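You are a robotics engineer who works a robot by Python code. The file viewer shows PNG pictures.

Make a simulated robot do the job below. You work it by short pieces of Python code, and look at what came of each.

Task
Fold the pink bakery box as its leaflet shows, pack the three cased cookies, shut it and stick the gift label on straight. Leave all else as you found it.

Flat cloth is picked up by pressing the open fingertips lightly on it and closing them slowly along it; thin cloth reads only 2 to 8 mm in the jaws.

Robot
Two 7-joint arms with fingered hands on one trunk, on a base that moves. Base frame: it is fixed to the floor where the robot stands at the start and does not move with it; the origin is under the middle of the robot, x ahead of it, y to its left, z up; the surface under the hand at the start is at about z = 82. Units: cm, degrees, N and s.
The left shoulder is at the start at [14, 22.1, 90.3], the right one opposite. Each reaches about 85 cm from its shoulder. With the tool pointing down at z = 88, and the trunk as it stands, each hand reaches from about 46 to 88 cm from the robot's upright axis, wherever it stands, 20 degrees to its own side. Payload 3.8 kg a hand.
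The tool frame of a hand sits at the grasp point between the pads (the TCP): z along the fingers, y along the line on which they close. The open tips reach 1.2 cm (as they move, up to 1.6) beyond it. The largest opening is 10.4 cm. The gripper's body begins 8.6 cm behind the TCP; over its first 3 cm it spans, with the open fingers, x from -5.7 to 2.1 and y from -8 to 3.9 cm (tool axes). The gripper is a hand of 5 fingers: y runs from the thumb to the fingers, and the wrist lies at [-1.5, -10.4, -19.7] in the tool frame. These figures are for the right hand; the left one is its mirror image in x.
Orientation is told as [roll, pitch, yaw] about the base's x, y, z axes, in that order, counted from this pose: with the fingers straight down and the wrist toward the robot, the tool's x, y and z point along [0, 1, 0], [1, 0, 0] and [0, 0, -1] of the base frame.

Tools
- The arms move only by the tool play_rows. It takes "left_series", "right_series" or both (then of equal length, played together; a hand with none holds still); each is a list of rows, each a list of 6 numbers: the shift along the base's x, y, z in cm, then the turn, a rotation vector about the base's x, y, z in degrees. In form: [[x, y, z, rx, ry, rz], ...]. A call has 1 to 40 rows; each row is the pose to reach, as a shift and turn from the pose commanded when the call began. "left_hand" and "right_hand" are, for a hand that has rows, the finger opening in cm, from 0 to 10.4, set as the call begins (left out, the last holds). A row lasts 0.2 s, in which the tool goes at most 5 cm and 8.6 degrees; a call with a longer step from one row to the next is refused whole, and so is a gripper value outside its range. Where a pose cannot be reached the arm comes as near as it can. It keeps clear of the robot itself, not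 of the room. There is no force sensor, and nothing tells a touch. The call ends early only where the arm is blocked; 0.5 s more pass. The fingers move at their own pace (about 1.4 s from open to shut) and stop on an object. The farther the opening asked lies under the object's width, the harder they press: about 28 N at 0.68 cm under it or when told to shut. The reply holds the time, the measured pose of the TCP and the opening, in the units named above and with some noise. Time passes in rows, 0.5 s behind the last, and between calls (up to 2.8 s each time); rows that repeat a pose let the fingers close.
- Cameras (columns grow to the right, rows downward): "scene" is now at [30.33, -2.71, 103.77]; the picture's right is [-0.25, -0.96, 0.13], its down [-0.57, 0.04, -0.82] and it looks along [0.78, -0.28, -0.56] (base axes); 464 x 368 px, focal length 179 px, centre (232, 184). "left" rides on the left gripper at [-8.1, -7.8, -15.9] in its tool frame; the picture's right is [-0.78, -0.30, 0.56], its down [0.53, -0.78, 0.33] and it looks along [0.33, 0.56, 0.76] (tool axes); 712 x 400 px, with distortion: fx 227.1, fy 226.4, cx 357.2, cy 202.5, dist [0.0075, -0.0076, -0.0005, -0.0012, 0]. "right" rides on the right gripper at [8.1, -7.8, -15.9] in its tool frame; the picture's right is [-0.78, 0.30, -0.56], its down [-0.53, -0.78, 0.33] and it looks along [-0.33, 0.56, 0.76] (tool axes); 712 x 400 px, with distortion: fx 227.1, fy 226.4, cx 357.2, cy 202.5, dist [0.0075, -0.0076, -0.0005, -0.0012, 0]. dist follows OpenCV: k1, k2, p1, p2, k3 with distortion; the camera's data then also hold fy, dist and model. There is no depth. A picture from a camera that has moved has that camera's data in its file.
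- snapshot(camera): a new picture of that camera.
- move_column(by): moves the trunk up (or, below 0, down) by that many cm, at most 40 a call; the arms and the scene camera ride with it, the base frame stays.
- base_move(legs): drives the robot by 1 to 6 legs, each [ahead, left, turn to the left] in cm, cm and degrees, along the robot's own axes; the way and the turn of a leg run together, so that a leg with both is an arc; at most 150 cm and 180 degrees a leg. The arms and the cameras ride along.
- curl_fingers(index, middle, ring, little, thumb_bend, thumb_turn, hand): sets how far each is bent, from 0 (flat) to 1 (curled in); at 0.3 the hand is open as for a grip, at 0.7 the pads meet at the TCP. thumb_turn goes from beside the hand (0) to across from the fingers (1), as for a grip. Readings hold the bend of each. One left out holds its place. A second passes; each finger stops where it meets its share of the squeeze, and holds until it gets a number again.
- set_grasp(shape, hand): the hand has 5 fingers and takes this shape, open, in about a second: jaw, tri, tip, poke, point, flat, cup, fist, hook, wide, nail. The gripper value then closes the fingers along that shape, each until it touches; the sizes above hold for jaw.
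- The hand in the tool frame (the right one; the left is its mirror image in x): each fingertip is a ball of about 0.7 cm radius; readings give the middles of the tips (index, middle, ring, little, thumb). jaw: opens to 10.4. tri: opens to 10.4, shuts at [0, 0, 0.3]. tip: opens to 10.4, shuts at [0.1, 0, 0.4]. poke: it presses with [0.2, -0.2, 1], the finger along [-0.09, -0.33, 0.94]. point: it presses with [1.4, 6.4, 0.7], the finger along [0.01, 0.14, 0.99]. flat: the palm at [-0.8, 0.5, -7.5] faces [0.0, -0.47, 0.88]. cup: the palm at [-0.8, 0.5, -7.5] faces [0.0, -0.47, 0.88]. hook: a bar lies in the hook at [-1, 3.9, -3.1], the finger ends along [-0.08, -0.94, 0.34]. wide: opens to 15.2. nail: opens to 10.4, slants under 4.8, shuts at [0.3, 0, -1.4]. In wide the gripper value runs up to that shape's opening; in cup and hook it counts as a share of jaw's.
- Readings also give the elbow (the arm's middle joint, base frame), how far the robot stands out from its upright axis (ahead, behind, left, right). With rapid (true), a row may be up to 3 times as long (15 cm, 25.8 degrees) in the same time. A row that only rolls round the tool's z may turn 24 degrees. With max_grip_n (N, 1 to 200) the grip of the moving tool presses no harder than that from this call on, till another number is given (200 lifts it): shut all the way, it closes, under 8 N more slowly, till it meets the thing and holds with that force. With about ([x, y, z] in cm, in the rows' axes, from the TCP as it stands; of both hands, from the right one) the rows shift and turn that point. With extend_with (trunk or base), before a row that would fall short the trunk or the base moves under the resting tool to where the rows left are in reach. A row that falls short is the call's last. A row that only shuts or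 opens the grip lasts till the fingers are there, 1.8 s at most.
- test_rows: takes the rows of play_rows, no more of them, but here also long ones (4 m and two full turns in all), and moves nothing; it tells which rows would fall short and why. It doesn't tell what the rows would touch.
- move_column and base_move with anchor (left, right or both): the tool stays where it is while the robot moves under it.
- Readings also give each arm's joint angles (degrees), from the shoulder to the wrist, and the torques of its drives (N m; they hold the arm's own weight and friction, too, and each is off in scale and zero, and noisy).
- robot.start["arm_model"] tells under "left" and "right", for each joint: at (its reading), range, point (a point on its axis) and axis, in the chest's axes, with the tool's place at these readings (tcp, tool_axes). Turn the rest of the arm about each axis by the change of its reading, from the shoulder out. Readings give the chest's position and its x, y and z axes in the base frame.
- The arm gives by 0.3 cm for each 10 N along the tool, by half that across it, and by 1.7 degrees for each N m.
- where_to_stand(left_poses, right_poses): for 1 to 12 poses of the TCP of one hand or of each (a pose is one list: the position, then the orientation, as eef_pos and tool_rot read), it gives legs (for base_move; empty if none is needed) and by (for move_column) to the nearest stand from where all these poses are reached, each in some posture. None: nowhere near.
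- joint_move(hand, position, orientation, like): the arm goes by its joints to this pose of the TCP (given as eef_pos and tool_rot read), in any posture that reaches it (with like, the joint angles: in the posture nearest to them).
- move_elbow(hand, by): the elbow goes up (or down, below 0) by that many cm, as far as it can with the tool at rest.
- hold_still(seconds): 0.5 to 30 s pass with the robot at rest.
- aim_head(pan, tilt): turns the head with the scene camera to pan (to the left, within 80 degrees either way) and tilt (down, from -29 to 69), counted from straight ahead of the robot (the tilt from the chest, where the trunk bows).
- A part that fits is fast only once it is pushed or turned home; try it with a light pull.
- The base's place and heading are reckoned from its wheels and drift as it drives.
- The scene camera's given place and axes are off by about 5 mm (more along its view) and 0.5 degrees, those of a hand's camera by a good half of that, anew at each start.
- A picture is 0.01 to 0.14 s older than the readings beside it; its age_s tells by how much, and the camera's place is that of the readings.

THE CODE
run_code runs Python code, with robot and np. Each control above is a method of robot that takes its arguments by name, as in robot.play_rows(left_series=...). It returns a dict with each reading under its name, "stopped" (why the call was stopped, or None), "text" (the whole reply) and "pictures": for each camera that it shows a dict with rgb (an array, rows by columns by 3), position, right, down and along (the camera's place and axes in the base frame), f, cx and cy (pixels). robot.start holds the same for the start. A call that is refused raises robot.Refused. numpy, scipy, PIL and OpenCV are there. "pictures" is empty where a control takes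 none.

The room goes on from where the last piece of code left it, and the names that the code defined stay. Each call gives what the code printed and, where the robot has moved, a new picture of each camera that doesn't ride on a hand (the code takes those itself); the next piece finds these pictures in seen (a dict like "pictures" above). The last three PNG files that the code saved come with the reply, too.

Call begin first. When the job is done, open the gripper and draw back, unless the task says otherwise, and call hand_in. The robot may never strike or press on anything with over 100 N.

Request:
begin()

```text
The code runs in /workdir/runs/start0.
t: 0.0
left_eef_pos: [53.51, 16.58, 108.31]
left_tool_rot: [0.0, 0.0, 0.0]
left_width: 10.36
left_shape: jaw
left_bend: [0.3, 0.3, 0.3, 0.3, 0.3, 0.97]
left_fingertips: [[-0.58, 5.84, 0.3], [1.06, 5.93, 0.38], [2.75, 6.0, -0.04], [4.3, 5.7, -1.93], [0.02, -5.91, 0.23]]
left_joint angles: [148.6, 39.3, -61.0, 90.6, 85.2, -115.2, 49.1]
left_joint torques: [10.56, -1.1, 4.61, -2.25, -0.26, 0.46, -0.1]
left_elbow: [34.02, 38.45, 104.0]
right_eef_pos: [51.08, -30.73, 107.02]
right_tool_rot: [-0.1, 0.0, 0.0]
right_width: 10.34
right_shape: jaw
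right_bend: [0.3, 0.3, 0.3, 0.3, 0.3, 0.97]
right_fingertips: [[0.55, 5.82, 0.29], [-1.07, 5.97, 0.42], [-2.82, 5.9, -0.03], [-4.3, 5.69, -1.93], [-0.04, -5.91, 0.17]]
right_joint angles: [27.2, 125.0, 42.7, 95.0, 117.0, -87.4, 27.3]
right_joint torques: [6.72, 7.26, 5.33, -3.7, -0.3, 0.68, 0.0]
right_elbow: [16.2, -44.9, 108.83]
trunk travel left (down, up): [-2.5, 43.1]
robot x, y, heading: [-0.03, -0.47, 0.1]
stands out: [61.2, 31.6, 46.5, 52.6]
chest position: [10.49, 0.02, 92.17]
chest axes: [[0.8861, 0.0, -0.4635], [0.0, 1.0, 0.0], [0.4635, 0.0, 0.8861]]
head pan, tilt: [-16.4, 7.7]
at 0 s; pictures: scene
```

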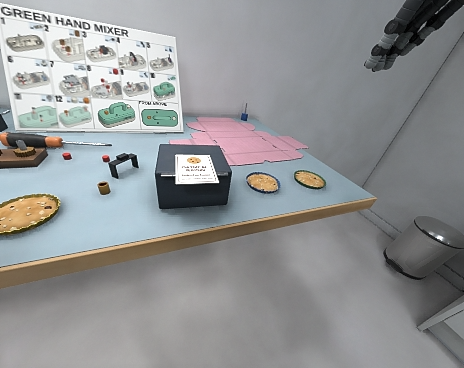

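```python
from PIL import Image
import os
print(os.getcwd())
print(robot.start.keys())
def snap(cam, name=None, scale=2):
    r = robot.snapshot(camera=cam)
    p = r['pictures'][cam]
    im = Image.fromarray(p['rgb'])
    if scale!=1: im = im.resize((im.width*scale, im.height*scale), Image.LANCZOS)
    im.save((name or cam)+'.png')
    return p
ps = snap('scene',scale=3); pl = snap('left'); pr = snap('right')
for p in (ps,pl,pr):
    print({k:v for k,v in p.items() if k!='rgb'})
print(robot.start['arm_model'])
```

```text
/workdir/runs/start0
dict_keys(['stopped', 'text', 't', 'left_eef_pos', 'left_tool_rot', 'left_width', 'left_shape', 'left_bend', 'left_fingertips', 'left_joint angles', 'left_joint torques', 'left_elbow', 'right_eef_pos', 'right_tool_rot', 'right_width', 'right_shape', 'right_bend', 'right_fingertips', 'right_joint angles', 'right_joint torques', 'right_elbow', 'trunk travel left (down, up)', 'robot x, y, heading', 'stands out', 'chest position', 'chest axes', 'head pan, tilt', 'pictures', 'arm_model'])
{'position': array([ 30.33,  -2.71, 103.77]), 'right': array([-0.2501, -0.9594,  0.1308]), 'down': array([-0.5736,  0.038 , -0.8183]), 'along': array([ 0.7801, -0.2796, -0.5597]), 'f': 179.3, 'cx': 232.0, 'cy': 184.0, 'age_s': 0.037}
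{'position': array([ 45.81,   8.42, 124.27]), 'right': array([-0.2951, -0.7766, -0.5567]), 'down': array([-0.7765,  0.5344, -0.3339]), 'along': array([ 0.5568,  0.3338, -0.7607]), 'f': 227.1, 'cx': 357.2, 'cy': 202.5, 'fy': 226.4, 'dist': array([ 0.0075, -0.0076, -0.0005, -0.0012,  0.    ]), 'model': 'radial', 'age_s': 0.043}
{'position': array([ 43.38, -22.72, 122.87]), 'right': array([ 0.2965, -0.7764,  0.5562]), 'down': array([-0.7776, -0.5344, -0.3314]), 'along': array([ 0.5545, -0.3342, -0.7621]), 'f': 227.1, 'cx': 357.2, 'cy': 202.5, 'fy': 226.4, 'dist': array([ 0.0075, -0.0076, -0.0005, -0.0012,  0.    ]), 'model': 'radial', 'age_s': 0.032}
{'left': {'at': [148.61, 39.28, -61.01, 90.61, 85.18, -115.17, 49.08], 'range': [[-66.0, 170.0], [-23.0, 147.0], [-147.0, 147.0], [2.0, 144.0], [-164.0, 164.0], [-115.0, 115.0], [-172.0, 172.0]], 'point': [[3.96, 15.21, 0.01], [3.96, 22.11, 0.01], [7.49, 27.66, 5.8], [15.35, 38.6, 21.46], [15.18, 33.27, 30.97], [12.28, 18.02, 46.98], [17.25, 18.02, 44.63]], 'axis': [[0.0, -1.0, 0.0], [-0.8538, 0.0, 0.5205], [-0.4029, -0.6331, -0.6609], [0.9066, -0.3752, -0.1934], [0.1298, 0.6838, -0.718], [-0.3241, -0.6551, -0.6825], [-0.9033, 0.0, 0.4289]], 'slides': [False, False, False, False, False, False, False], 'tcp': [30.68, 16.52, 34.34], 'tool_axes': [[-0.0001, 1.0, -0.0001], [0.8862, 0.0001, 0.4633], [0.4633, -0.0001, -0.8862]]}, 'right': {'at': [27.16, 124.97, 42.65, 94.98, 116.97, -87.39, 27.29], 'range': [[-66.0, 170.0], [-23.0, 147.0], [-147.0, 147.0], [2.0, 144.0], [-164.0, 164.0], [-115.0, 115.0], [-172.0, 172.0]], 'point': [[3.96, -15.21, 0.01], [3.96, -22.11, 0.01], [1.66, -29.29, 4.48], [-2.51, -44.89, 17.36], [1.25, -42.4, 27.28], [10.66, -32.18, 44.74], [15.63, -32.18, 42.38]], 'axis': [[0.0, -1.0, 0.0], [-0.8895, 0.0, -0.4569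], [-0.2619, -0.8194, 0.5099], [-0.8781, 0.4215, 0.2265], [0.4218, 0.458, 0.7825], [0.1967, -0.8887, 0.4142], [0.9034, 0.0001, -0.4288]], 'slides': [False, False, False, False, False, False, False], 'tcp': [29.05, -30.68, 32.1], 'tool_axes': [[-0.0001, 1.0, 0.0001], [0.8861, 0.0, 0.4635], [0.4635, 0.0002, -0.8861]]}}
at 0 s; pictures: scene.png, left.png, right.png
```

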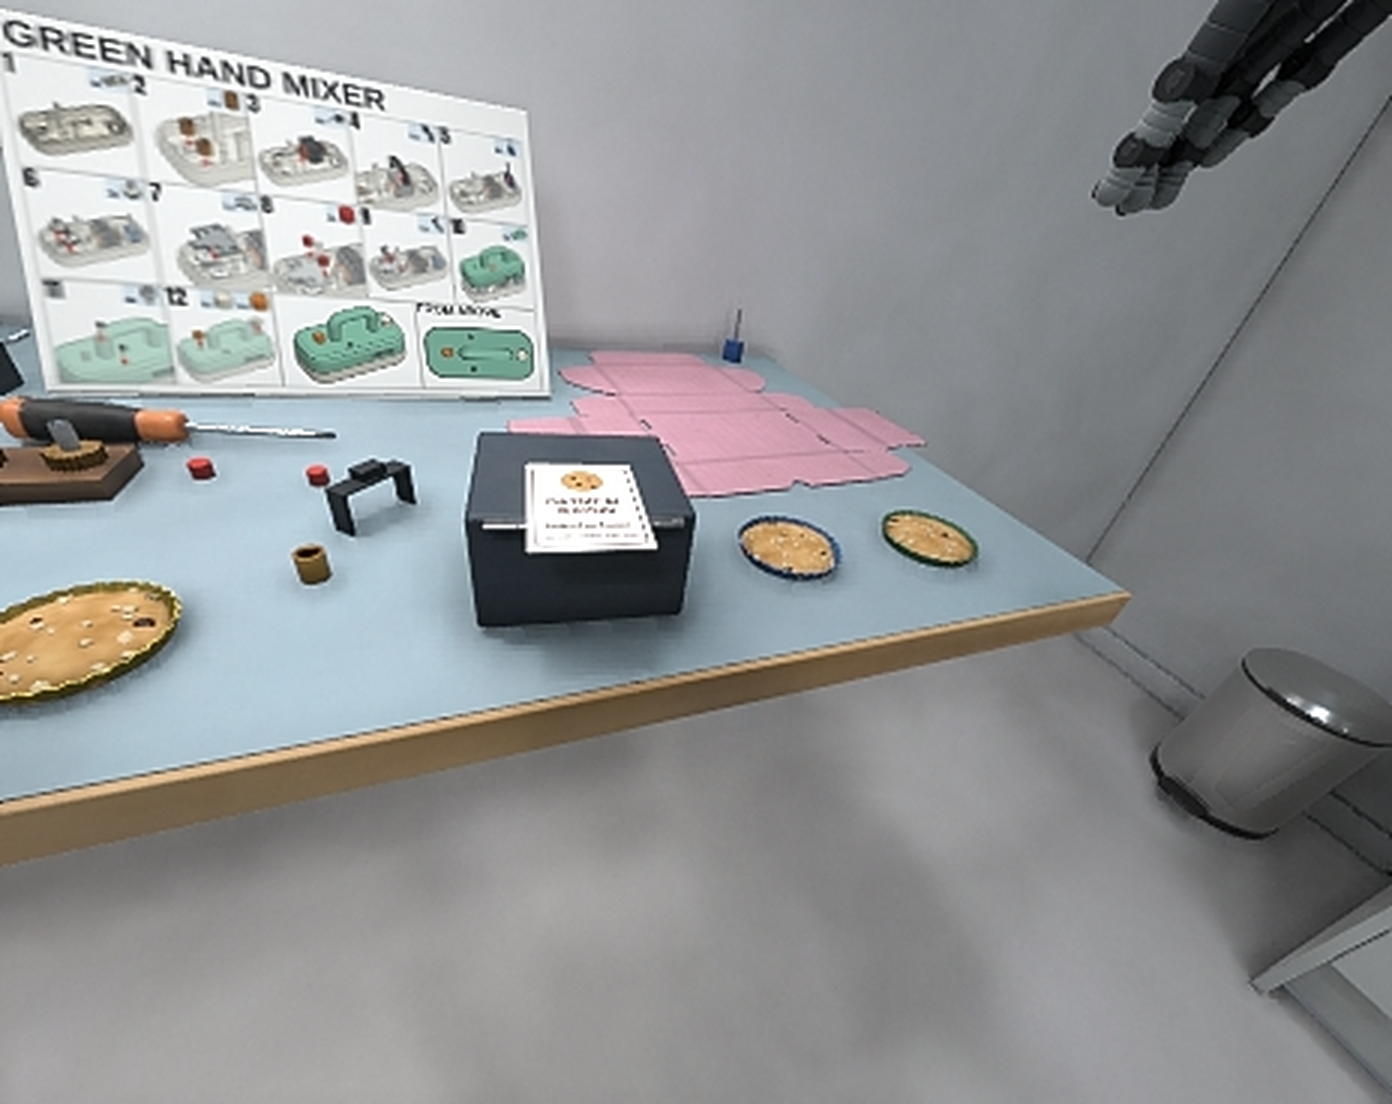

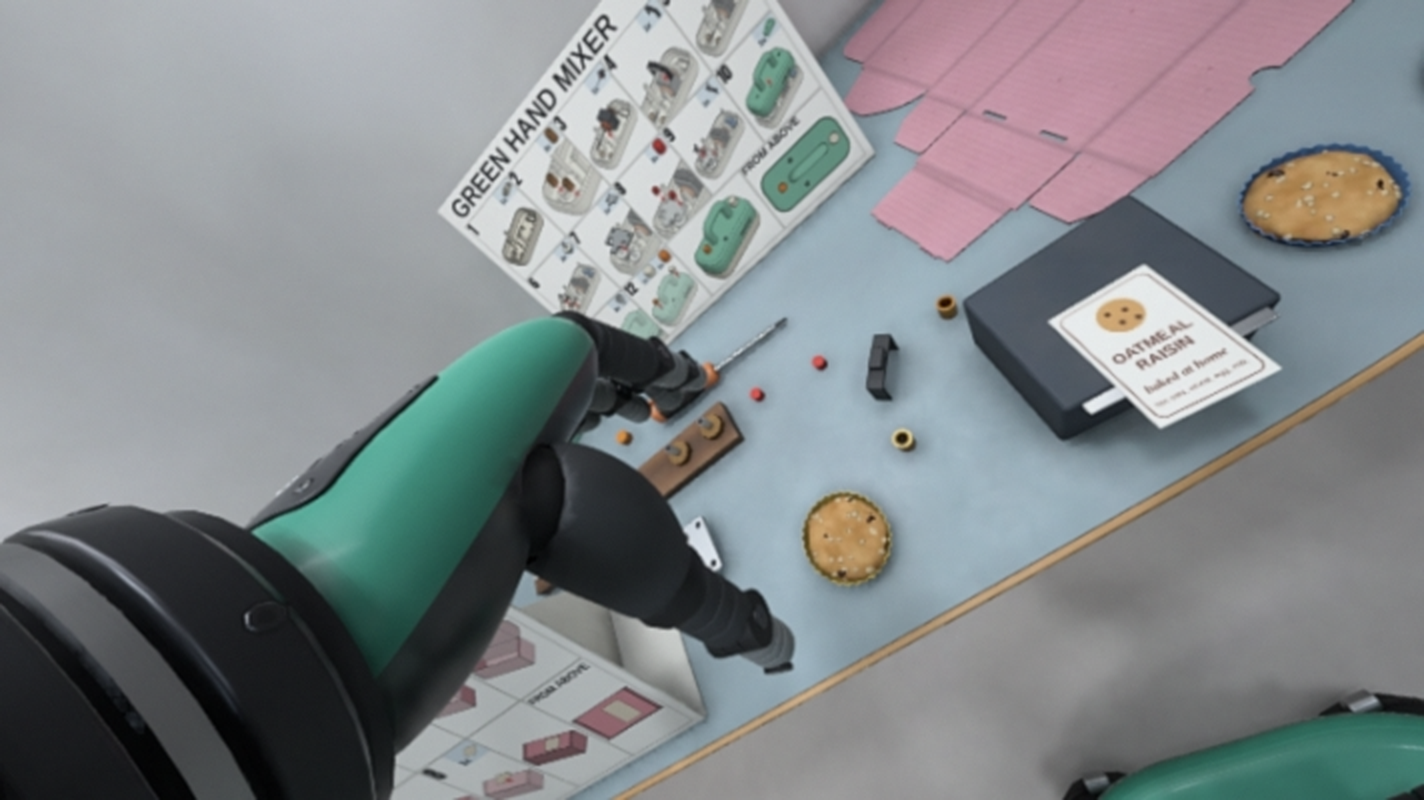

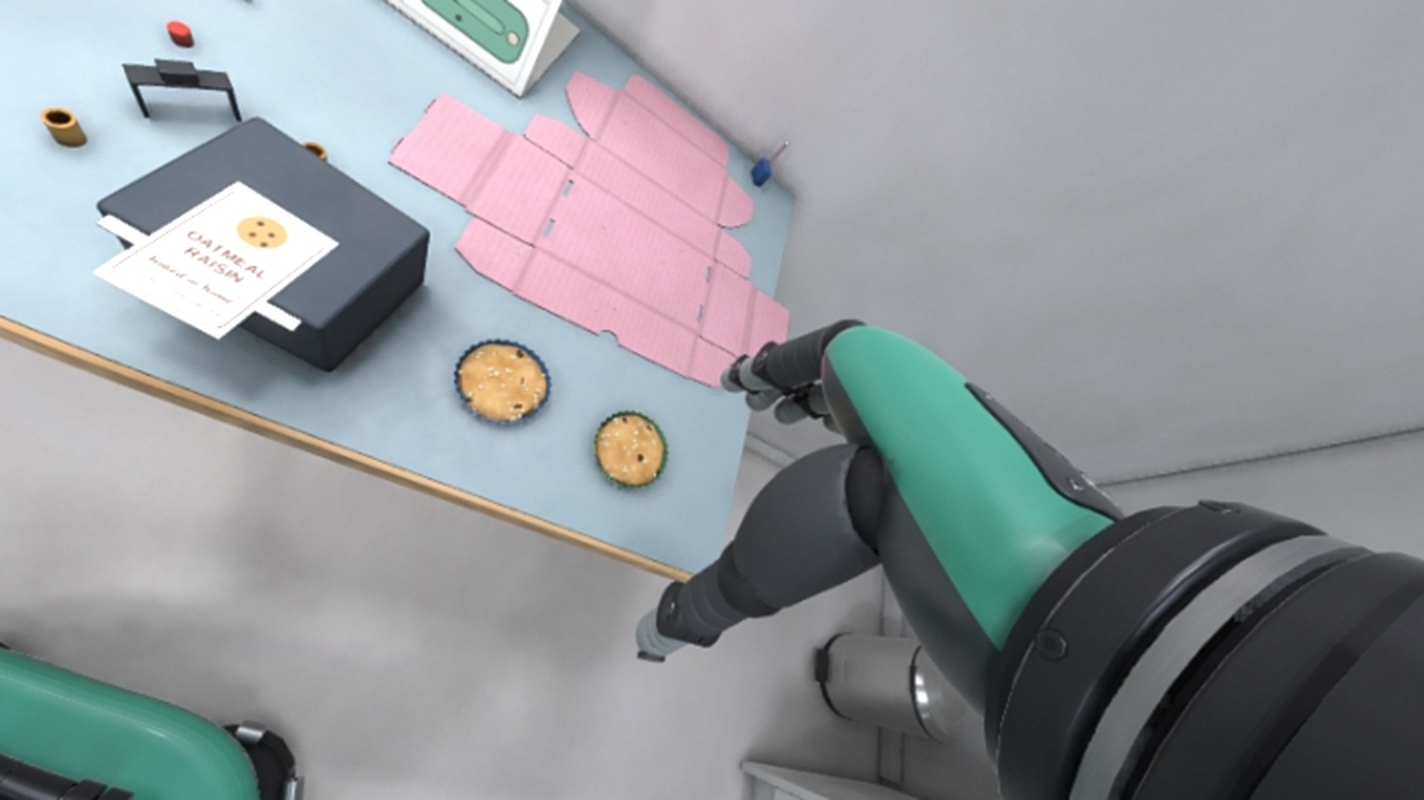

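```python
r = robot.aim_head(pan=45, tilt=0)
print(r['text'])
ps = snap('scene',scale=3)
```

```text
t: 1.7
left_eef_pos: [53.5, 16.58, 108.31]
left_tool_rot: [0.0, 0.0, 0.0]
left_width: 10.36
left_shape: jaw
left_bend: [0.3, 0.3, 0.3, 0.3, 0.3, 0.97]
left_fingertips: [[-0.58, 5.84, 0.3], [1.06, 5.93, 0.38], [2.75, 6.0, -0.04], [4.3, 5.7, -1.93], [0.02, -5.91, 0.23]]
left_joint angles: [148.6, 39.3, -61.0, 90.6, 85.2, -115.2, 49.1]
left_joint torques: [10.58, -1.32, 4.49, -2.11, -0.3, 0.44, -0.07]
left_elbow: [34.02, 38.45, 104.0]
right_eef_pos: [51.08, -30.73, 107.02]
right_tool_rot: [-0.1, 0.0, 0.0]
right_width: 10.34
right_shape: jaw
right_bend: [0.3, 0.3, 0.3, 0.3, 0.3, 0.97]
right_fingertips: [[0.55, 5.82, 0.29], [-1.07, 5.97, 0.42], [-2.82, 5.9, -0.03], [-4.3, 5.69, -1.93], [-0.04, -5.91, 0.17]]
right_joint angles: [27.2, 125.0, 42.7, 95.0, 117.0, -87.4, 27.3]
right_joint torques: [6.76, 7.49, 5.27, -3.62, -0.29, 0.68, 0.01]
right_elbow: [16.2, -44.9, 108.83]
trunk travel left (down, up): [-2.5, 43.1]
robot x, y, heading: [-0.03, -0.47, 0.1]
stands out: [61.2, 31.6, 46.5, 52.6]
chest position: [10.49, 0.02, 92.17]
chest axes: [[0.8861, 0.0, -0.4635], [0.0, 1.0, 0.0], [0.4635, 0.0, 0.8861]]
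head pan, tilt: [44.9, 0.0]
at 2 s; pictures: scene, scene.png
```

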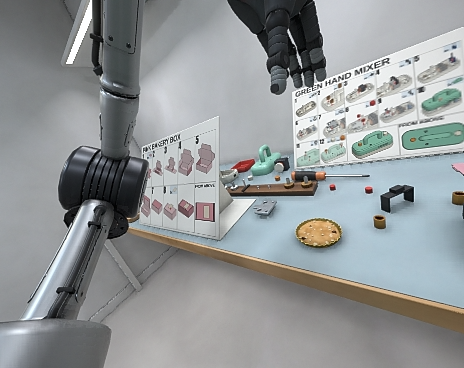

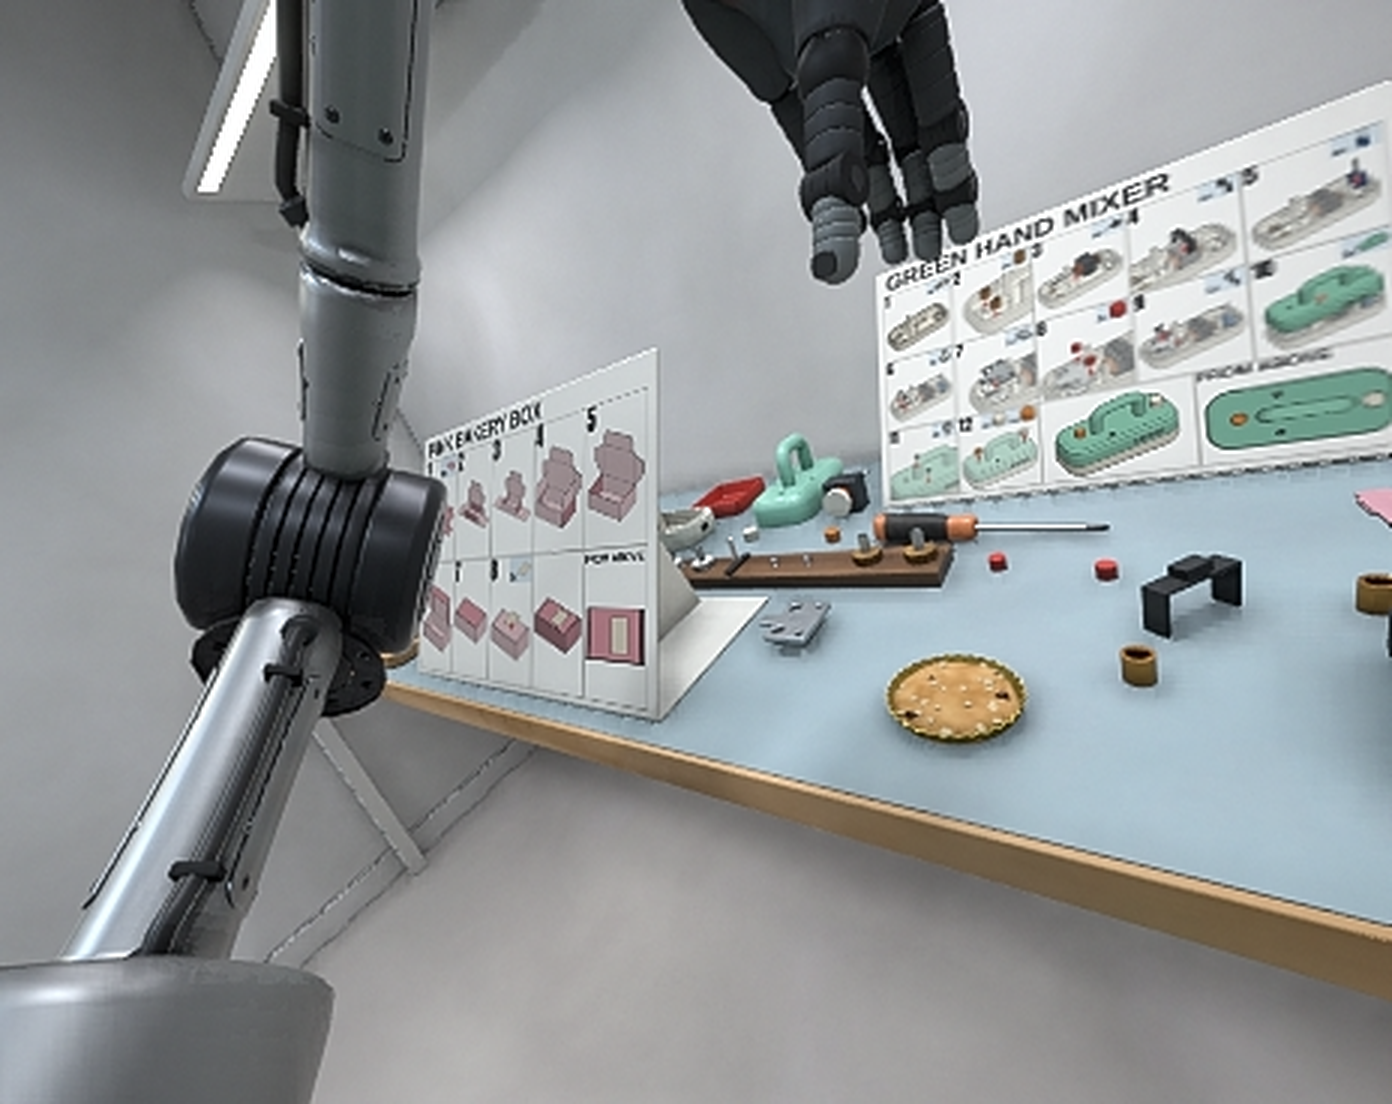

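```python
import cv2, time
from scipy.spatial.transform import Rotation as Rot
np.set_printoptions(precision=2, suppress=True)
def ray(p,u,v):
    if 'dist' in p:
        K=np.array([[p['f'],0,p['cx']],[0,p['fy'],p['cy']],[0,0,1]])
        x,y=cv2.undistortPoints(np.array([[[u,v]]],float),K,np.array(p['dist'],float))[0,0]
    else:
        x=(u-p['cx'])/p['f']; y=(v-p['cy'])/p['f']
    d=np.array(p['along'])+x*np.array(p['right'])+y*np.array(p['down'])
    return np.array(p['position']), d/np.linalg.norm(d)
def onz(p,u,v,z=82,s=1):
    o,d=ray(p,(u+0.5)/s-0.5,(v+0.5)/s-0.5); return o+d*(z-o[2])/d[2]
def proj(p,P):
    P=np.atleast_2d(np.array(P,float))-np.array(p['position'])
    z=P@np.array(p['along']); x=P@np.array(p['right'])/z; y=P@np.array(p['down'])/z
    if 'dist' in p:
        k1,k2,p1,p2,k3=p['dist']; r2=x*x+y*y
        f=1+k1*r2+k2*r2*r2
        xd=x*f+2*p1*x*y+p2*(r2+2*x*x); yd=y*f+p1*(r2+2*y*y)+2*p2*x*y
        u=p['f']*xd+p['cx']; v=p['fy']*yd+p['cy']
        bad=(r2>5)
    else:
        u=p['f']*x+p['cx']; v=p['f']*y+p['cy']; bad=np.zeros(len(z),bool)
    u=np.where((z<=0)|bad,-1e4,u); v=np.where((z<=0)|bad,-1e4,v)
    return np.stack([u,v],1)
def tri(obs):
    A=np.zeros((3,3)); b=np.zeros(3); R=[]
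    for o in obs:
        p,u,v=o[:3]; s=o[3] if len(o)>3 else 1
        o_,d=ray(p,(u+0.5)/s-0.5,(v+0.5)/s-0.5); M=np.eye(3)-np.outer(d,d); A+=M; b+=M@o_; R.append((o_,M))
    P=np.linalg.solve(A,b)
    return P,[round(float(np.linalg.norm(M@(P-o))),2) for o,M in R]
def ortho(p,x0,x1,y0,y1,z=82,ppc=20,name=None,grid=5):
    # picture from above: up = +x, left = +y
    xs=np.arange(x1,x0,-1/ppc); ys=np.arange(y1,y0,-1/ppc)
    X,Y=np.meshgrid(xs,ys,indexing='ij')
    uv=proj(p,np.stack([X.ravel(),Y.ravel(),np.full(X.size,z)],1)).astype(np.float32)
    im=cv2.remap(p['rgb'],uv[:,0].reshape(X.shape),uv[:,1].reshape(X.shape),cv2.INTER_CUBIC)
    im=np.ascontiguousarray(im)
    if grid:
        ov=im.copy()
        for x in np.arange(np.ceil(x0/grid)*grid,x1,grid):
            r=int(round((x1-x)*ppc)); cv2.line(ov,(0,r),(im.shape[1],r),(255,255,0),1)
        for y in np.arange(np.ceil(y0/grid)*grid,y1,grid):
            c=int(round((y1-y)*ppc)); cv2.line(ov,(c,0),(c,im.shape[0]),(255,255,0),1)
        im=cv2.addWeighted(ov,0.35,im,0.65,0)
        for x in np.arange(np.ceil(x0/grid)*grid,x1,grid):
            r=int(round((x1-x)*ppc)); cv2.putText(im,'%g'%x,(2,r-2),0,0.45,(255,0,0),1)
        for y in np.arange(np.ceil(y0/grid)*grid,y1,grid):
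            c=int(round((y1-y)*ppc)); cv2.putText(im,'%g'%y,(c+2,12),0,0.45,(255,0,0),1)
    if name: Image.fromarray(im).save(name+'.png')
    return im
print('leaflet corners', onz(ps,660,718,s=3), onz(ps,420,672,s=3))
a=ortho(pr,40,115,-60,15,ppc=14,name='o1')
a=ortho(pl,40,115,-35,60,ppc=12,name='o2')
```

```text
leaflet corners [47.12 38.12 82.  ] [42.41 79.2  82.  ]
at 2 s; pictures: o1.png, o2.png
```

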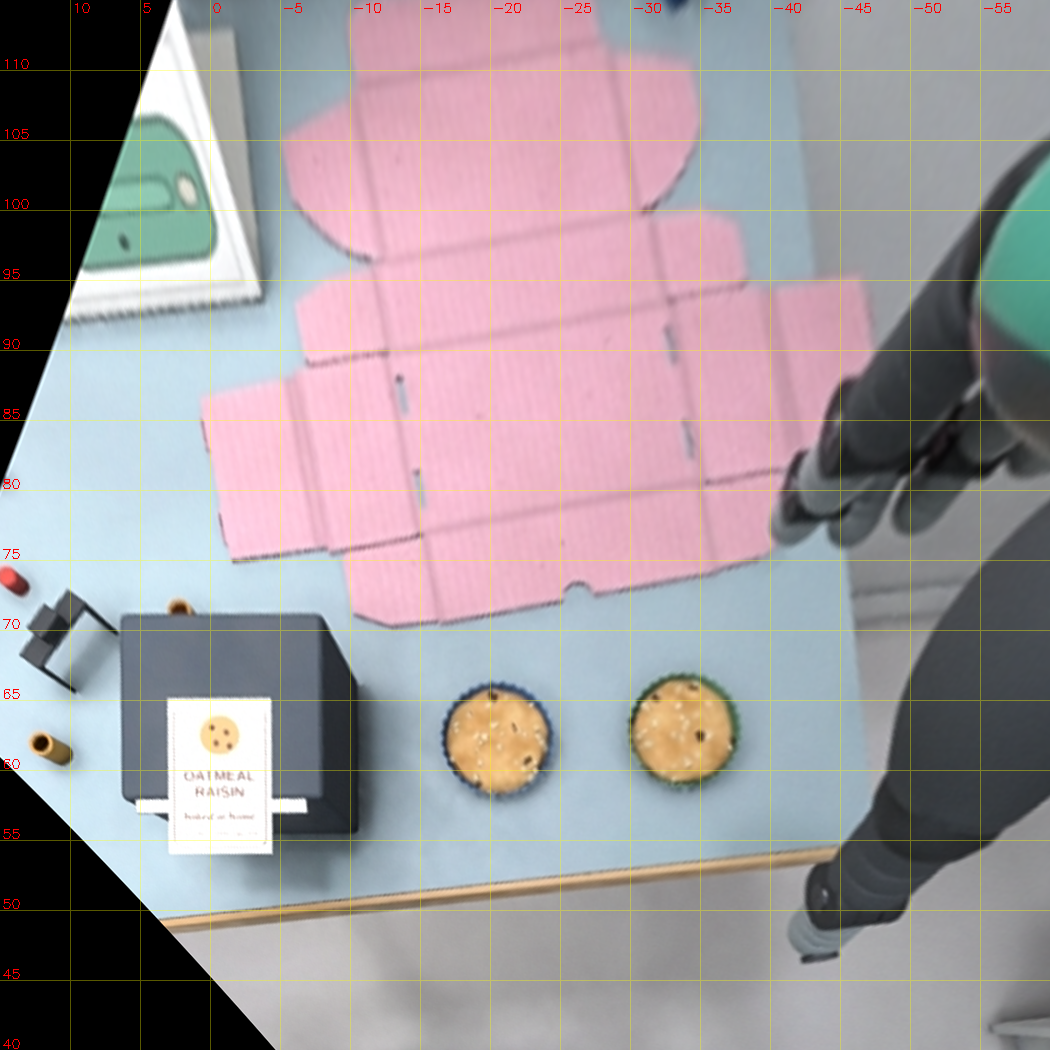

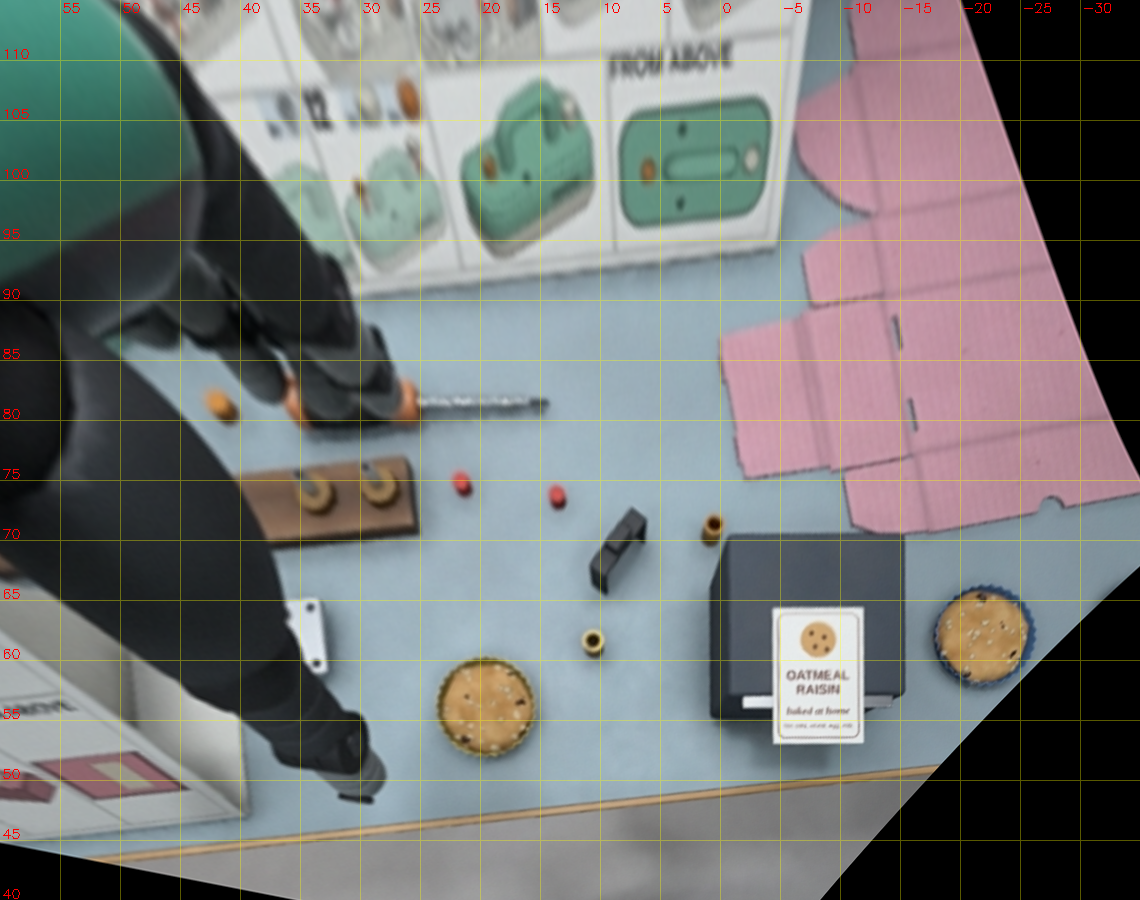

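```python
print(tri([(pl,994,116,2),(pr,568,187,2)]), tri([(pl,1053,136,2),(pr,549,228,2)]), tri([(pl,947,261,2),(pr,389,162,2)]))
print('label', tri([(pl,1144,265,2),(pr,338,243,2)]), tri([(pl,1049,321,2),(pr,238,182,2)]), tri([(pl,1160,428,2),(pr,94,272,2)]), tri([(pl,1281,369,2),(pr,220,338,2)]))
R0=np.array([[0,1,0],[1,0,0],[0,0,-1]],float).T
def RM(rpy): return Rot.from_euler('xyz',rpy,degrees=True).as_matrix()@R0
def RPY(R): return Rot.from_matrix(R@R0.T).as_euler('xyz',degrees=True)
S={'r':r}
CMD={}
def upd(r):
    S['r']=r; return r
def meas(h,r=None):
    r=r or S['r']; return np.array(r[h+'_eef_pos'],float), RM(r[h+'_tool_rot'])
def sync(h=None):
    for k in ([h] if h else ['left','right']): CMD[k]=meas(k)
sync()
CAM={'left':(np.array([-8.1,-7.8,-15.9]),np.array([[-0.7766,-0.2951,0.5567],[0.5344,-0.7765,0.3339],[0.3338,0.5568,0.7607]]).T),
     'right':(np.array([8.1,-7.8,-15.9]),np.array([[-0.7766,0.2951,-0.5567],[-0.5344,-0.7765,0.3339],[-0.3338,0.5568,0.7607]]).T)}
def campose(h,c,target,roll=0):
    a=np.array(target,float)-c; a/=np.linalg.norm(a)
    rt=np.cross(a,[0,0,1.]); rt/=np.linalg.norm(rt); dn=np.cross(a,rt)
    Rc=np.stack([rt,dn,a],1)@Rot.from_euler('z',roll,degrees=True).as_matrix()
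    R=Rot.from_matrix(Rc@CAM[h][1].T).as_matrix()
    return np.array(c)-R@CAM[h][0],R
def row_of(h,p,R):
    p0,Rr=CMD[h]
    return list(map(float,np.r_[np.array(p)-p0,Rot.from_matrix(R@Rr.T).as_rotvec(degrees=True)]))
def test(h,poses):
    r=robot.test_rows(**{h+'_series':[row_of(h,p,R) for p,R in poses]}); return r['text']
for c,t,ro in [((22,42,108),(45,66,98),20),((22,42,108),(45,66,98),40),((20,45,105),(45,66,98),0)]:
    p,R=campose('left',np.array(c,float),t,ro); print(p,RPY(R)); print(test('left',[(p,R)]))
```

```text
(array([ 85.86, -13.93,  83.17]), [0.13, 0.13]) (array([ 79.26, -15.24,  83.14]), [0.13, 0.13]) (array([74.68, -1.91, 82.59]), [0.12, 0.12])
label (array([60.77, -7.95, 90.15]), [0.03, 0.03]) (array([60.81, -2.02, 89.98]), [0.02, 0.02]) (array([51.88, -2.06, 89.89]), [0.16, 0.16]) (array([51.87, -8.04, 90.03]), [0.16, 0.16])
[33.29 55.19 99.18] [-24.69 -39.42  47.09]
every row is in reach
left fingertips at the last pose, as now bent (base frame): [[36.9, 58.0, 102.9], [36.2, 59.4, 102.3], [35.2, 60.8, 102.1], [32.9, 61.6, 102.8], [30.4, 51.8, 95.3]]
[32.58 56.08 99.7 ] [ -0.72 -36.22  26.43]
every row is in reach
left fingertips at the last pose, as now bent (base frame): [[37.3, 57.6, 102.9], [36.6, 59.2, 102.9], [35.8, 60.7, 103.3], [33.9, 61.5, 104.6], [28.5, 53.9, 96.1]]
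[33.92 56.36 97.49] [-50.64 -39.98  62.68]
left hand would fall short: row 1 (row 1: joint 1, 2 at its end (1 is at the shoulder); short by 2.4 cm and 4.0 degrees; another posture of the arm reaches the last pose; with extend_with the robot looks for a place from which the rows are in reach)
left fingertips at the last pose, as now bent (base frame): [[36.5, 59.8, 101.5], [36.0, 61.1, 100.5], [35.2, 62.4, 99.7], [32.9, 63.3, 99.6], [32.1, 52.3, 93.7]]
at 2 s; pictures: scene
```

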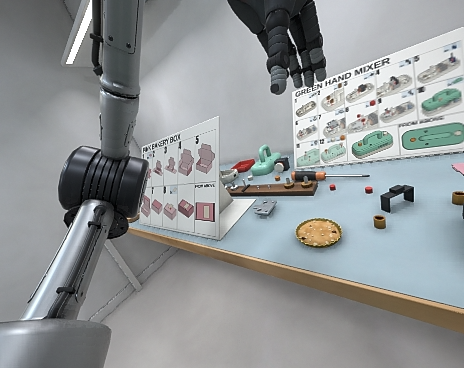

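```python
from scipy.spatial.transform import Slerp
def interp(a,b,n):
    (p0,Ra),(p1,Rb)=a,b
    rv=Rot.from_matrix(Rb@Ra.T).as_rotvec()
    return [(p0+(p1-p0)*k/n, Rot.from_rotvec(rv*k/n).as_matrix()@Ra) for k in range(1,n+1)]
def nsteps(a,b,v,w):
    d=np.linalg.norm(b[0]-a[0]); an=np.degrees(Rot.from_matrix(b[1]@a[1].T).magnitude())
    return max(1,int(np.ceil(max(d/v,an/w)-1e-6)))
def brief(r,hs=('left','right')):
    for h in hs:
        p,R=meas(h,r); e=p-CMD[h][0]; er=Rot.from_matrix(R@CMD[h][1].T).as_rotvec(degrees=True)
        print(h,'pos',p,'rpy',np.array(r[h+'_tool_rot']),'err',e,er,'w',r[h+'_width'],'elbow',r[h+'_elbow'])
    if r['stopped']: print('STOPPED:',r['stopped'])
def play(L=None,Rr=None,lw=None,rw=None,quiet=False,**kw):
    # L, Rr: lists of absolute poses, one per row
    n=max(len(L or []),len(Rr or []))
    if L: L=list(L)+[L[-1]]*(n-len(L))
    if Rr: Rr=list(Rr)+[Rr[-1]]*(n-len(Rr))
    for i in range(0,n,40):
        a=dict(kw)
        if L:
            a['left_series']=[row_of('left',*q) for q in L[i:i+40]]
            if lw is not None and i==0: a['left_hand']=float(lw)
        if Rr:
            a['right_series']=[row_of('right',*q) for q in Rr[i:i+40]]
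            if rw is not None and i==0: a['right_hand']=float(rw)
        r=upd(robot.play_rows(**a))
        if r['stopped']:
            print('STOPPED:',r['stopped']); 
            if L: sync('left')
            if Rr: sync('right')
            break
        if L: CMD['left']=L[i:i+40][-1]
        if Rr: CMD['right']=Rr[i:i+40][-1]
    if not quiet: brief(r,[h for h,x in (('left',L),('right',Rr)) if x])
    return r
def plan(h,ways,v=3.5,w=7,start=None):
    out=[]; cur=start or CMD[h]
    for q in ways:
        q=(np.array(q[0],float), cur[1] if q[1] is None else (RM(q[1]) if np.ndim(q[1])==1 else np.array(q[1])))
        out+=interp(cur,q,nsteps(cur,q,v,w)); cur=q
    return out
def go(h,*ways,v=3.5,w=7,width=None,**kw):
    P=plan(h,ways,v,w)
    return play(L=P,lw=width,**kw) if h=='left' else play(Rr=P,rw=width,**kw)
print(tri([(ps,657,348,3),(pl,445,612,2)]))
o,d=ray(ps,657/3,348/3); print(o+d*(47-o[0])/d[0])
p,R=campose('left',np.array((22,42,110.)),(42,70,100),40)
P=plan('left',[((38,30,112),(0,-15,15)),(p,R)])
print(p,RPY(R),test('left',P))
```

```text
(array([ 56.55,  35.69, 108.  ]), [1.02, 1.02])
[ 47.    24.95 106.88]
[ 30.5   57.52 101.86] [ -0.49 -36.72  34.54] left hand would fall short: row 4, 5, 6, 7, 8, 9, 10, 11, 12 (row 4: joint 1, 6 at its end (1 is at the shoulder); short by 1.3 cm and 1.0 degrees; another posture of the arm reaches the last pose; with extend_with the robot looks for a place from which the rows are in reach)
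left fingertips at the last pose, as now bent (base frame): [[34.9, 59.7, 105.1], [34.0, 61.2, 105.1], [33.0, 62.5, 105.5], [31.0, 63.0, 106.8], [26.8, 54.8, 98.2]]
at 2 s; pictures: scene
```

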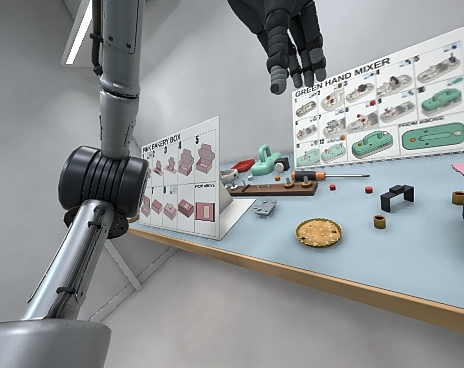

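```python
r=upd(robot.move_column(by=25)); sync(); print(r['text'])
r=upd(robot.aim_head(pan=10,tilt=25))
ps=snap('scene',scale=3)
```

```text
t: 5.4
left_eef_pos: [53.71, 16.55, 133.09]
left_tool_rot: [0.3, -0.1, -0.1]
left_width: 10.36
left_shape: jaw
left_bend: [0.3, 0.3, 0.3, 0.3, 0.3, 0.97]
left_fingertips: [[-0.58, 5.84, 0.3], [1.06, 5.93, 0.38], [2.75, 6.0, -0.04], [4.3, 5.7, -1.93], [0.02, -5.91, 0.23]]
left_joint angles: [108.2, 28.3, -47.6, 78.6, 60.9, -113.3, 36.0]
left_joint torques: [14.64, -0.53, 4.83, 0.09, -0.14, 0.49, -0.09]
left_elbow: [29.42, 34.13, 127.98]
right_eef_pos: [51.21, -30.74, 131.93]
right_tool_rot: [-0.1, -0.1, 0.1]
right_width: 10.34
right_shape: jaw
right_bend: [0.3, 0.3, 0.3, 0.3, 0.3, 0.97]
right_fingertips: [[0.55, 5.82, 0.29], [-1.07, 5.97, 0.42], [-2.82, 5.9, -0.03], [-4.3, 5.69, -1.93], [-0.04, -5.91, 0.17]]
right_joint angles: [-10.2, 133.6, 39.2, 84.7, 118.1, -72.8, 22.5]
right_joint torques: [10.44, 6.93, 6.35, -4.19, -0.15, 0.62, 0.02]
right_elbow: [11.33, -42.07, 139.81]
trunk travel left (down, up): [-27.5, 18.1]
robot x, y, heading: [-0.02, -0.47, 0.1]
stands out: [61.4, 31.6, 42.0, 49.7]
chest position: [-0.3, -0.03, 120.29]
chest axes: [[0.996, 0.0, -0.0898], [0.0, 1.0, 0.0001], [0.0898, -0.0001, 0.996]]
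head pan, tilt: [44.9, 0.0]
at 7 s; pictures: scene, scene.png
```

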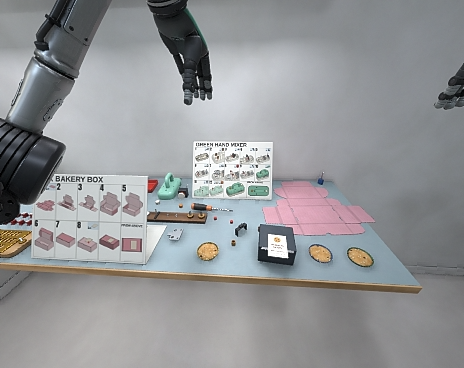

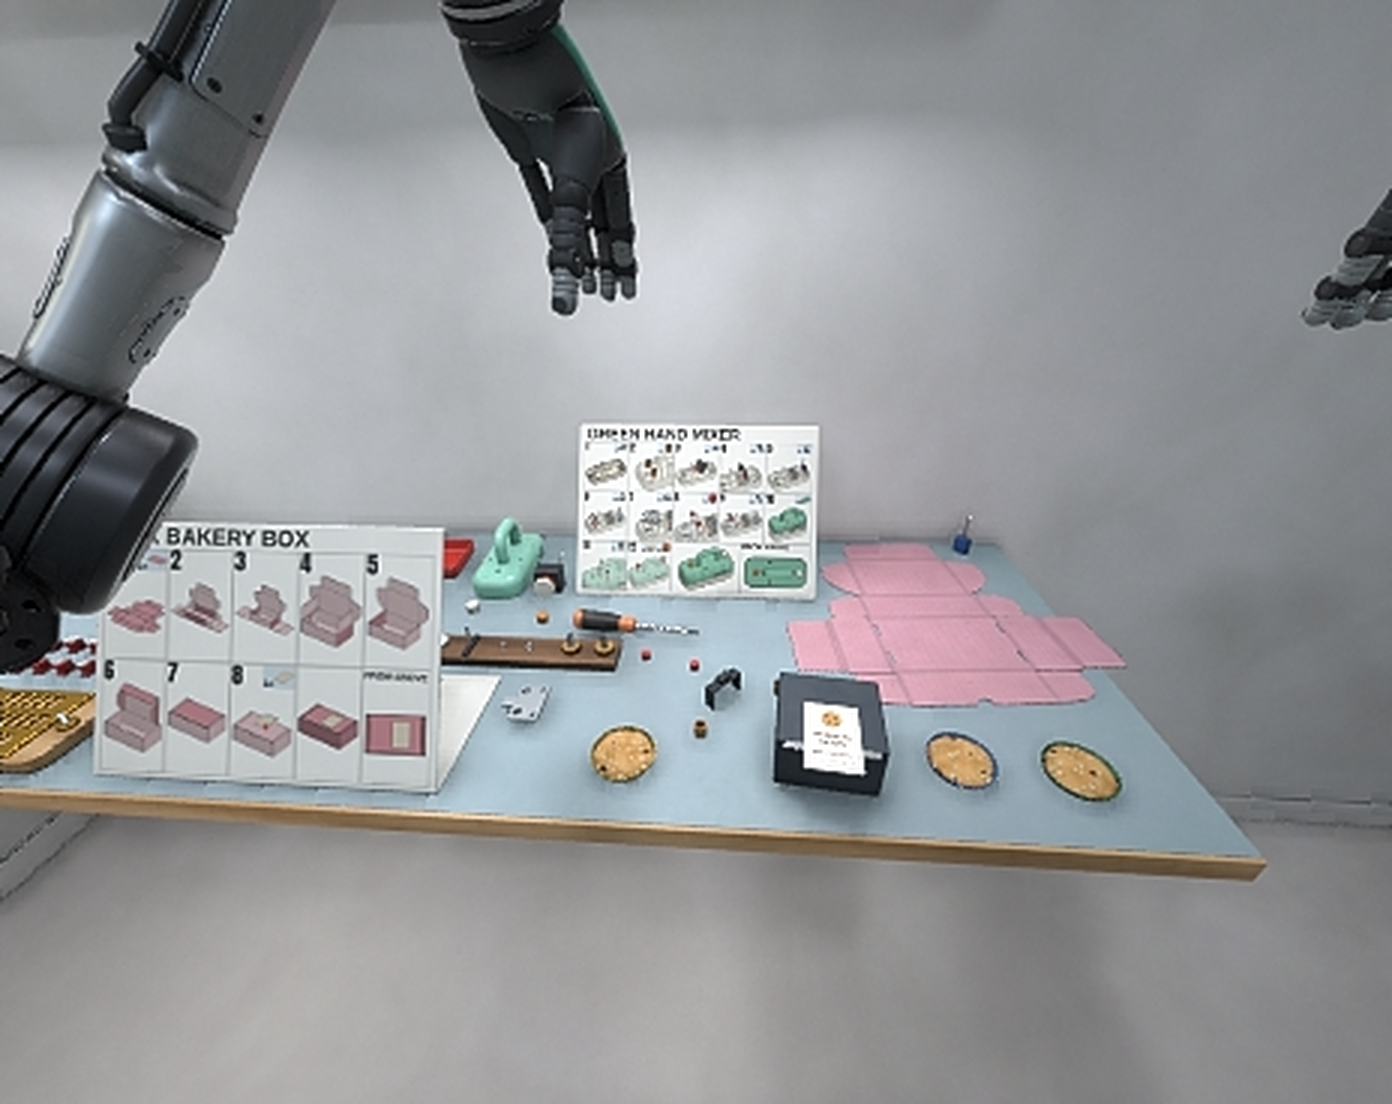

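```python
for c,t,ro in [((25,42,110),(42,70,98),40),((25,42,110),(42,70,98),20),((27,50,110),(40,70,92),40),((30,52,112),(40,62,90),40)]:
    p,R=campose('left',np.array(c,float),t,ro)
    P=plan('left',[((42,48,125),(0,-15,25)),(p,R)])
    print(p,RPY(R),test('left',P))
```

```text
[ 32.01  57.6  100.68] [ -2.08 -33.03  39.73] every row is in reach
left fingertips at the last pose, as now bent (base frame): [[36.1, 60.3, 103.9], [35.2, 61.7, 103.8], [34.0, 63.0, 104.1], [32.0, 63.4, 105.5], [28.2, 54.5, 97.6]]
[ 32.87  56.86 100.17] [-24.63 -36.04  59.56] every row is in reach
left fingertips at the last pose, as now bent (base frame): [[35.7, 60.6, 103.8], [34.7, 61.8, 103.2], [33.3, 62.9, 103.0], [31.0, 63.2, 103.7], [30.4, 52.8, 96.8]]
[32.61 62.49 96.15] [ -7.77 -16.91  40.39] every row is in reach
left fingertips at the last pose, as now bent (base frame): [[37.1, 65.6, 97.9], [36.2, 67.0, 97.6], [35.1, 68.4, 97.8], [33.4, 69.2, 99.3], [28.2, 58.8, 94.5]]
[34.1  59.07 94.33] [-13.44   2.53  29.14] every row is in reach
left fingertips at the last pose, as now bent (base frame): [[39.3, 61.3, 94.2], [38.6, 62.7, 93.7], [37.8, 64.3, 93.7], [36.7, 65.9, 95.2], [28.8, 56.1, 94.7]]
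at 7 s; pictures: scene
```

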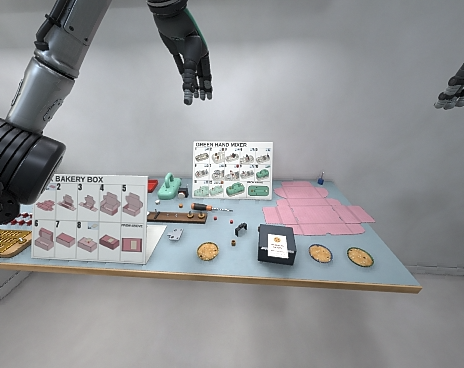

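```python
p,R=campose('left',np.array((27,52,110.)),(38,70,90),40)
r=go('left',((40,50,125),(0,-15,25)),(p+[0,0,12],R),(p,R))
pl=snap('left')
```

```text
left pos [31.32 63.08 94.94] rpy [ -9.9 -10.6  42.4] err [-0.09 -0.16  0.22] [-0.28 -0.08 -0.08] w 10.36 elbow [-12.56, 46.38, 118.27]
at 12 s; pictures: scene, left.png
```

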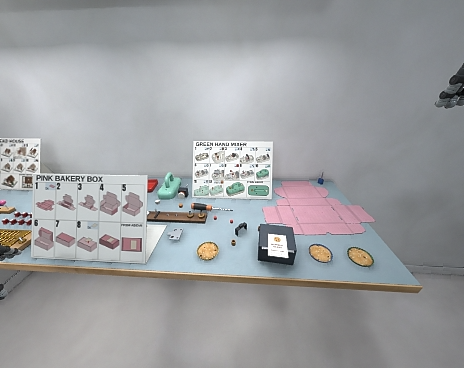

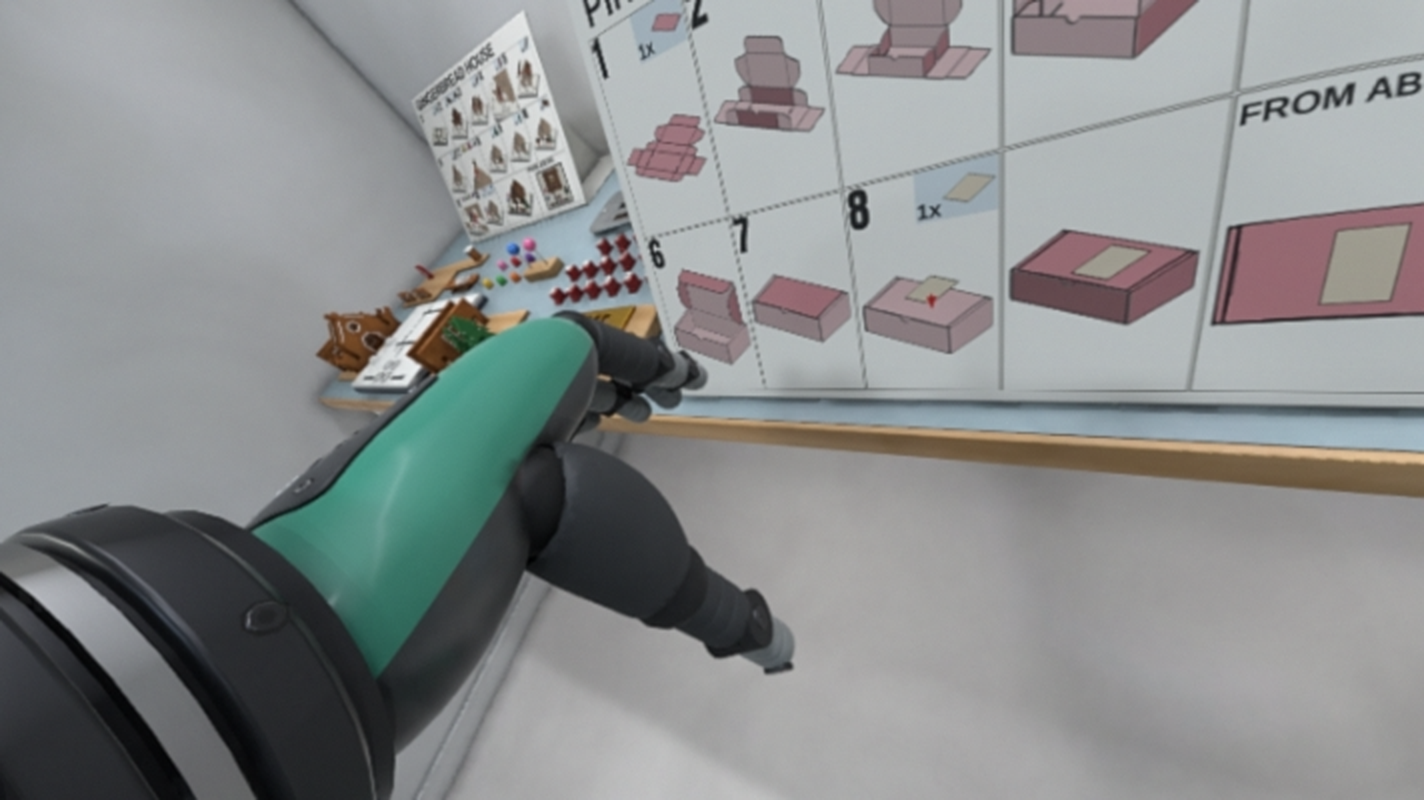

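```python
views=[pl]
p,R=campose('left',np.array((30,68,112.)),(41,84,96),40)
print(p,test('left',plan('left',[(p,R)])))
r=go('left',(p,R)); pl=snap('left','l1'); views.append(pl)
p,R=campose('left',np.array((33,54,113.)),(43,70,98),40)
print(p,test('left',plan('left',[(p,R)])))
r=go('left',(p,R)); pl=snap('left','l2'); views.append(pl)
```

```text
[35.59 79.84 97.58] every row is in reach
left fingertips at the last pose, as now bent (base frame): [[40.2, 82.9, 99.1], [39.3, 84.3, 98.8], [38.3, 85.7, 98.9], [36.6, 86.6, 100.5], [31.1, 76.2, 96.2]]
left pos [35.62 79.9  97.8 ] rpy [ -8.9 -14.4  39.2] err [0.03 0.06 0.22] [-0.4  -0.13 -0.  ] w 10.36 elbow [-1.97, 50.76, 118.08]
[38.2  66.28 98.81] every row is in reach
left fingertips at the last pose, as now bent (base frame): [[42.7, 69.5, 100.4], [41.7, 70.9, 100.1], [40.6, 72.2, 100.3], [38.9, 73.1, 101.8], [33.9, 62.5, 97.3]]
left pos [38.17 66.11 99.06] rpy [ -8.6 -15.8  41.5] err [-0.03 -0.17  0.25] [-0.1  -0.46 -0.14] w 10.36 elbow [-7.03, 49.29, 118.89]
at 15 s; pictures: scene, l1.png, l2.png
```

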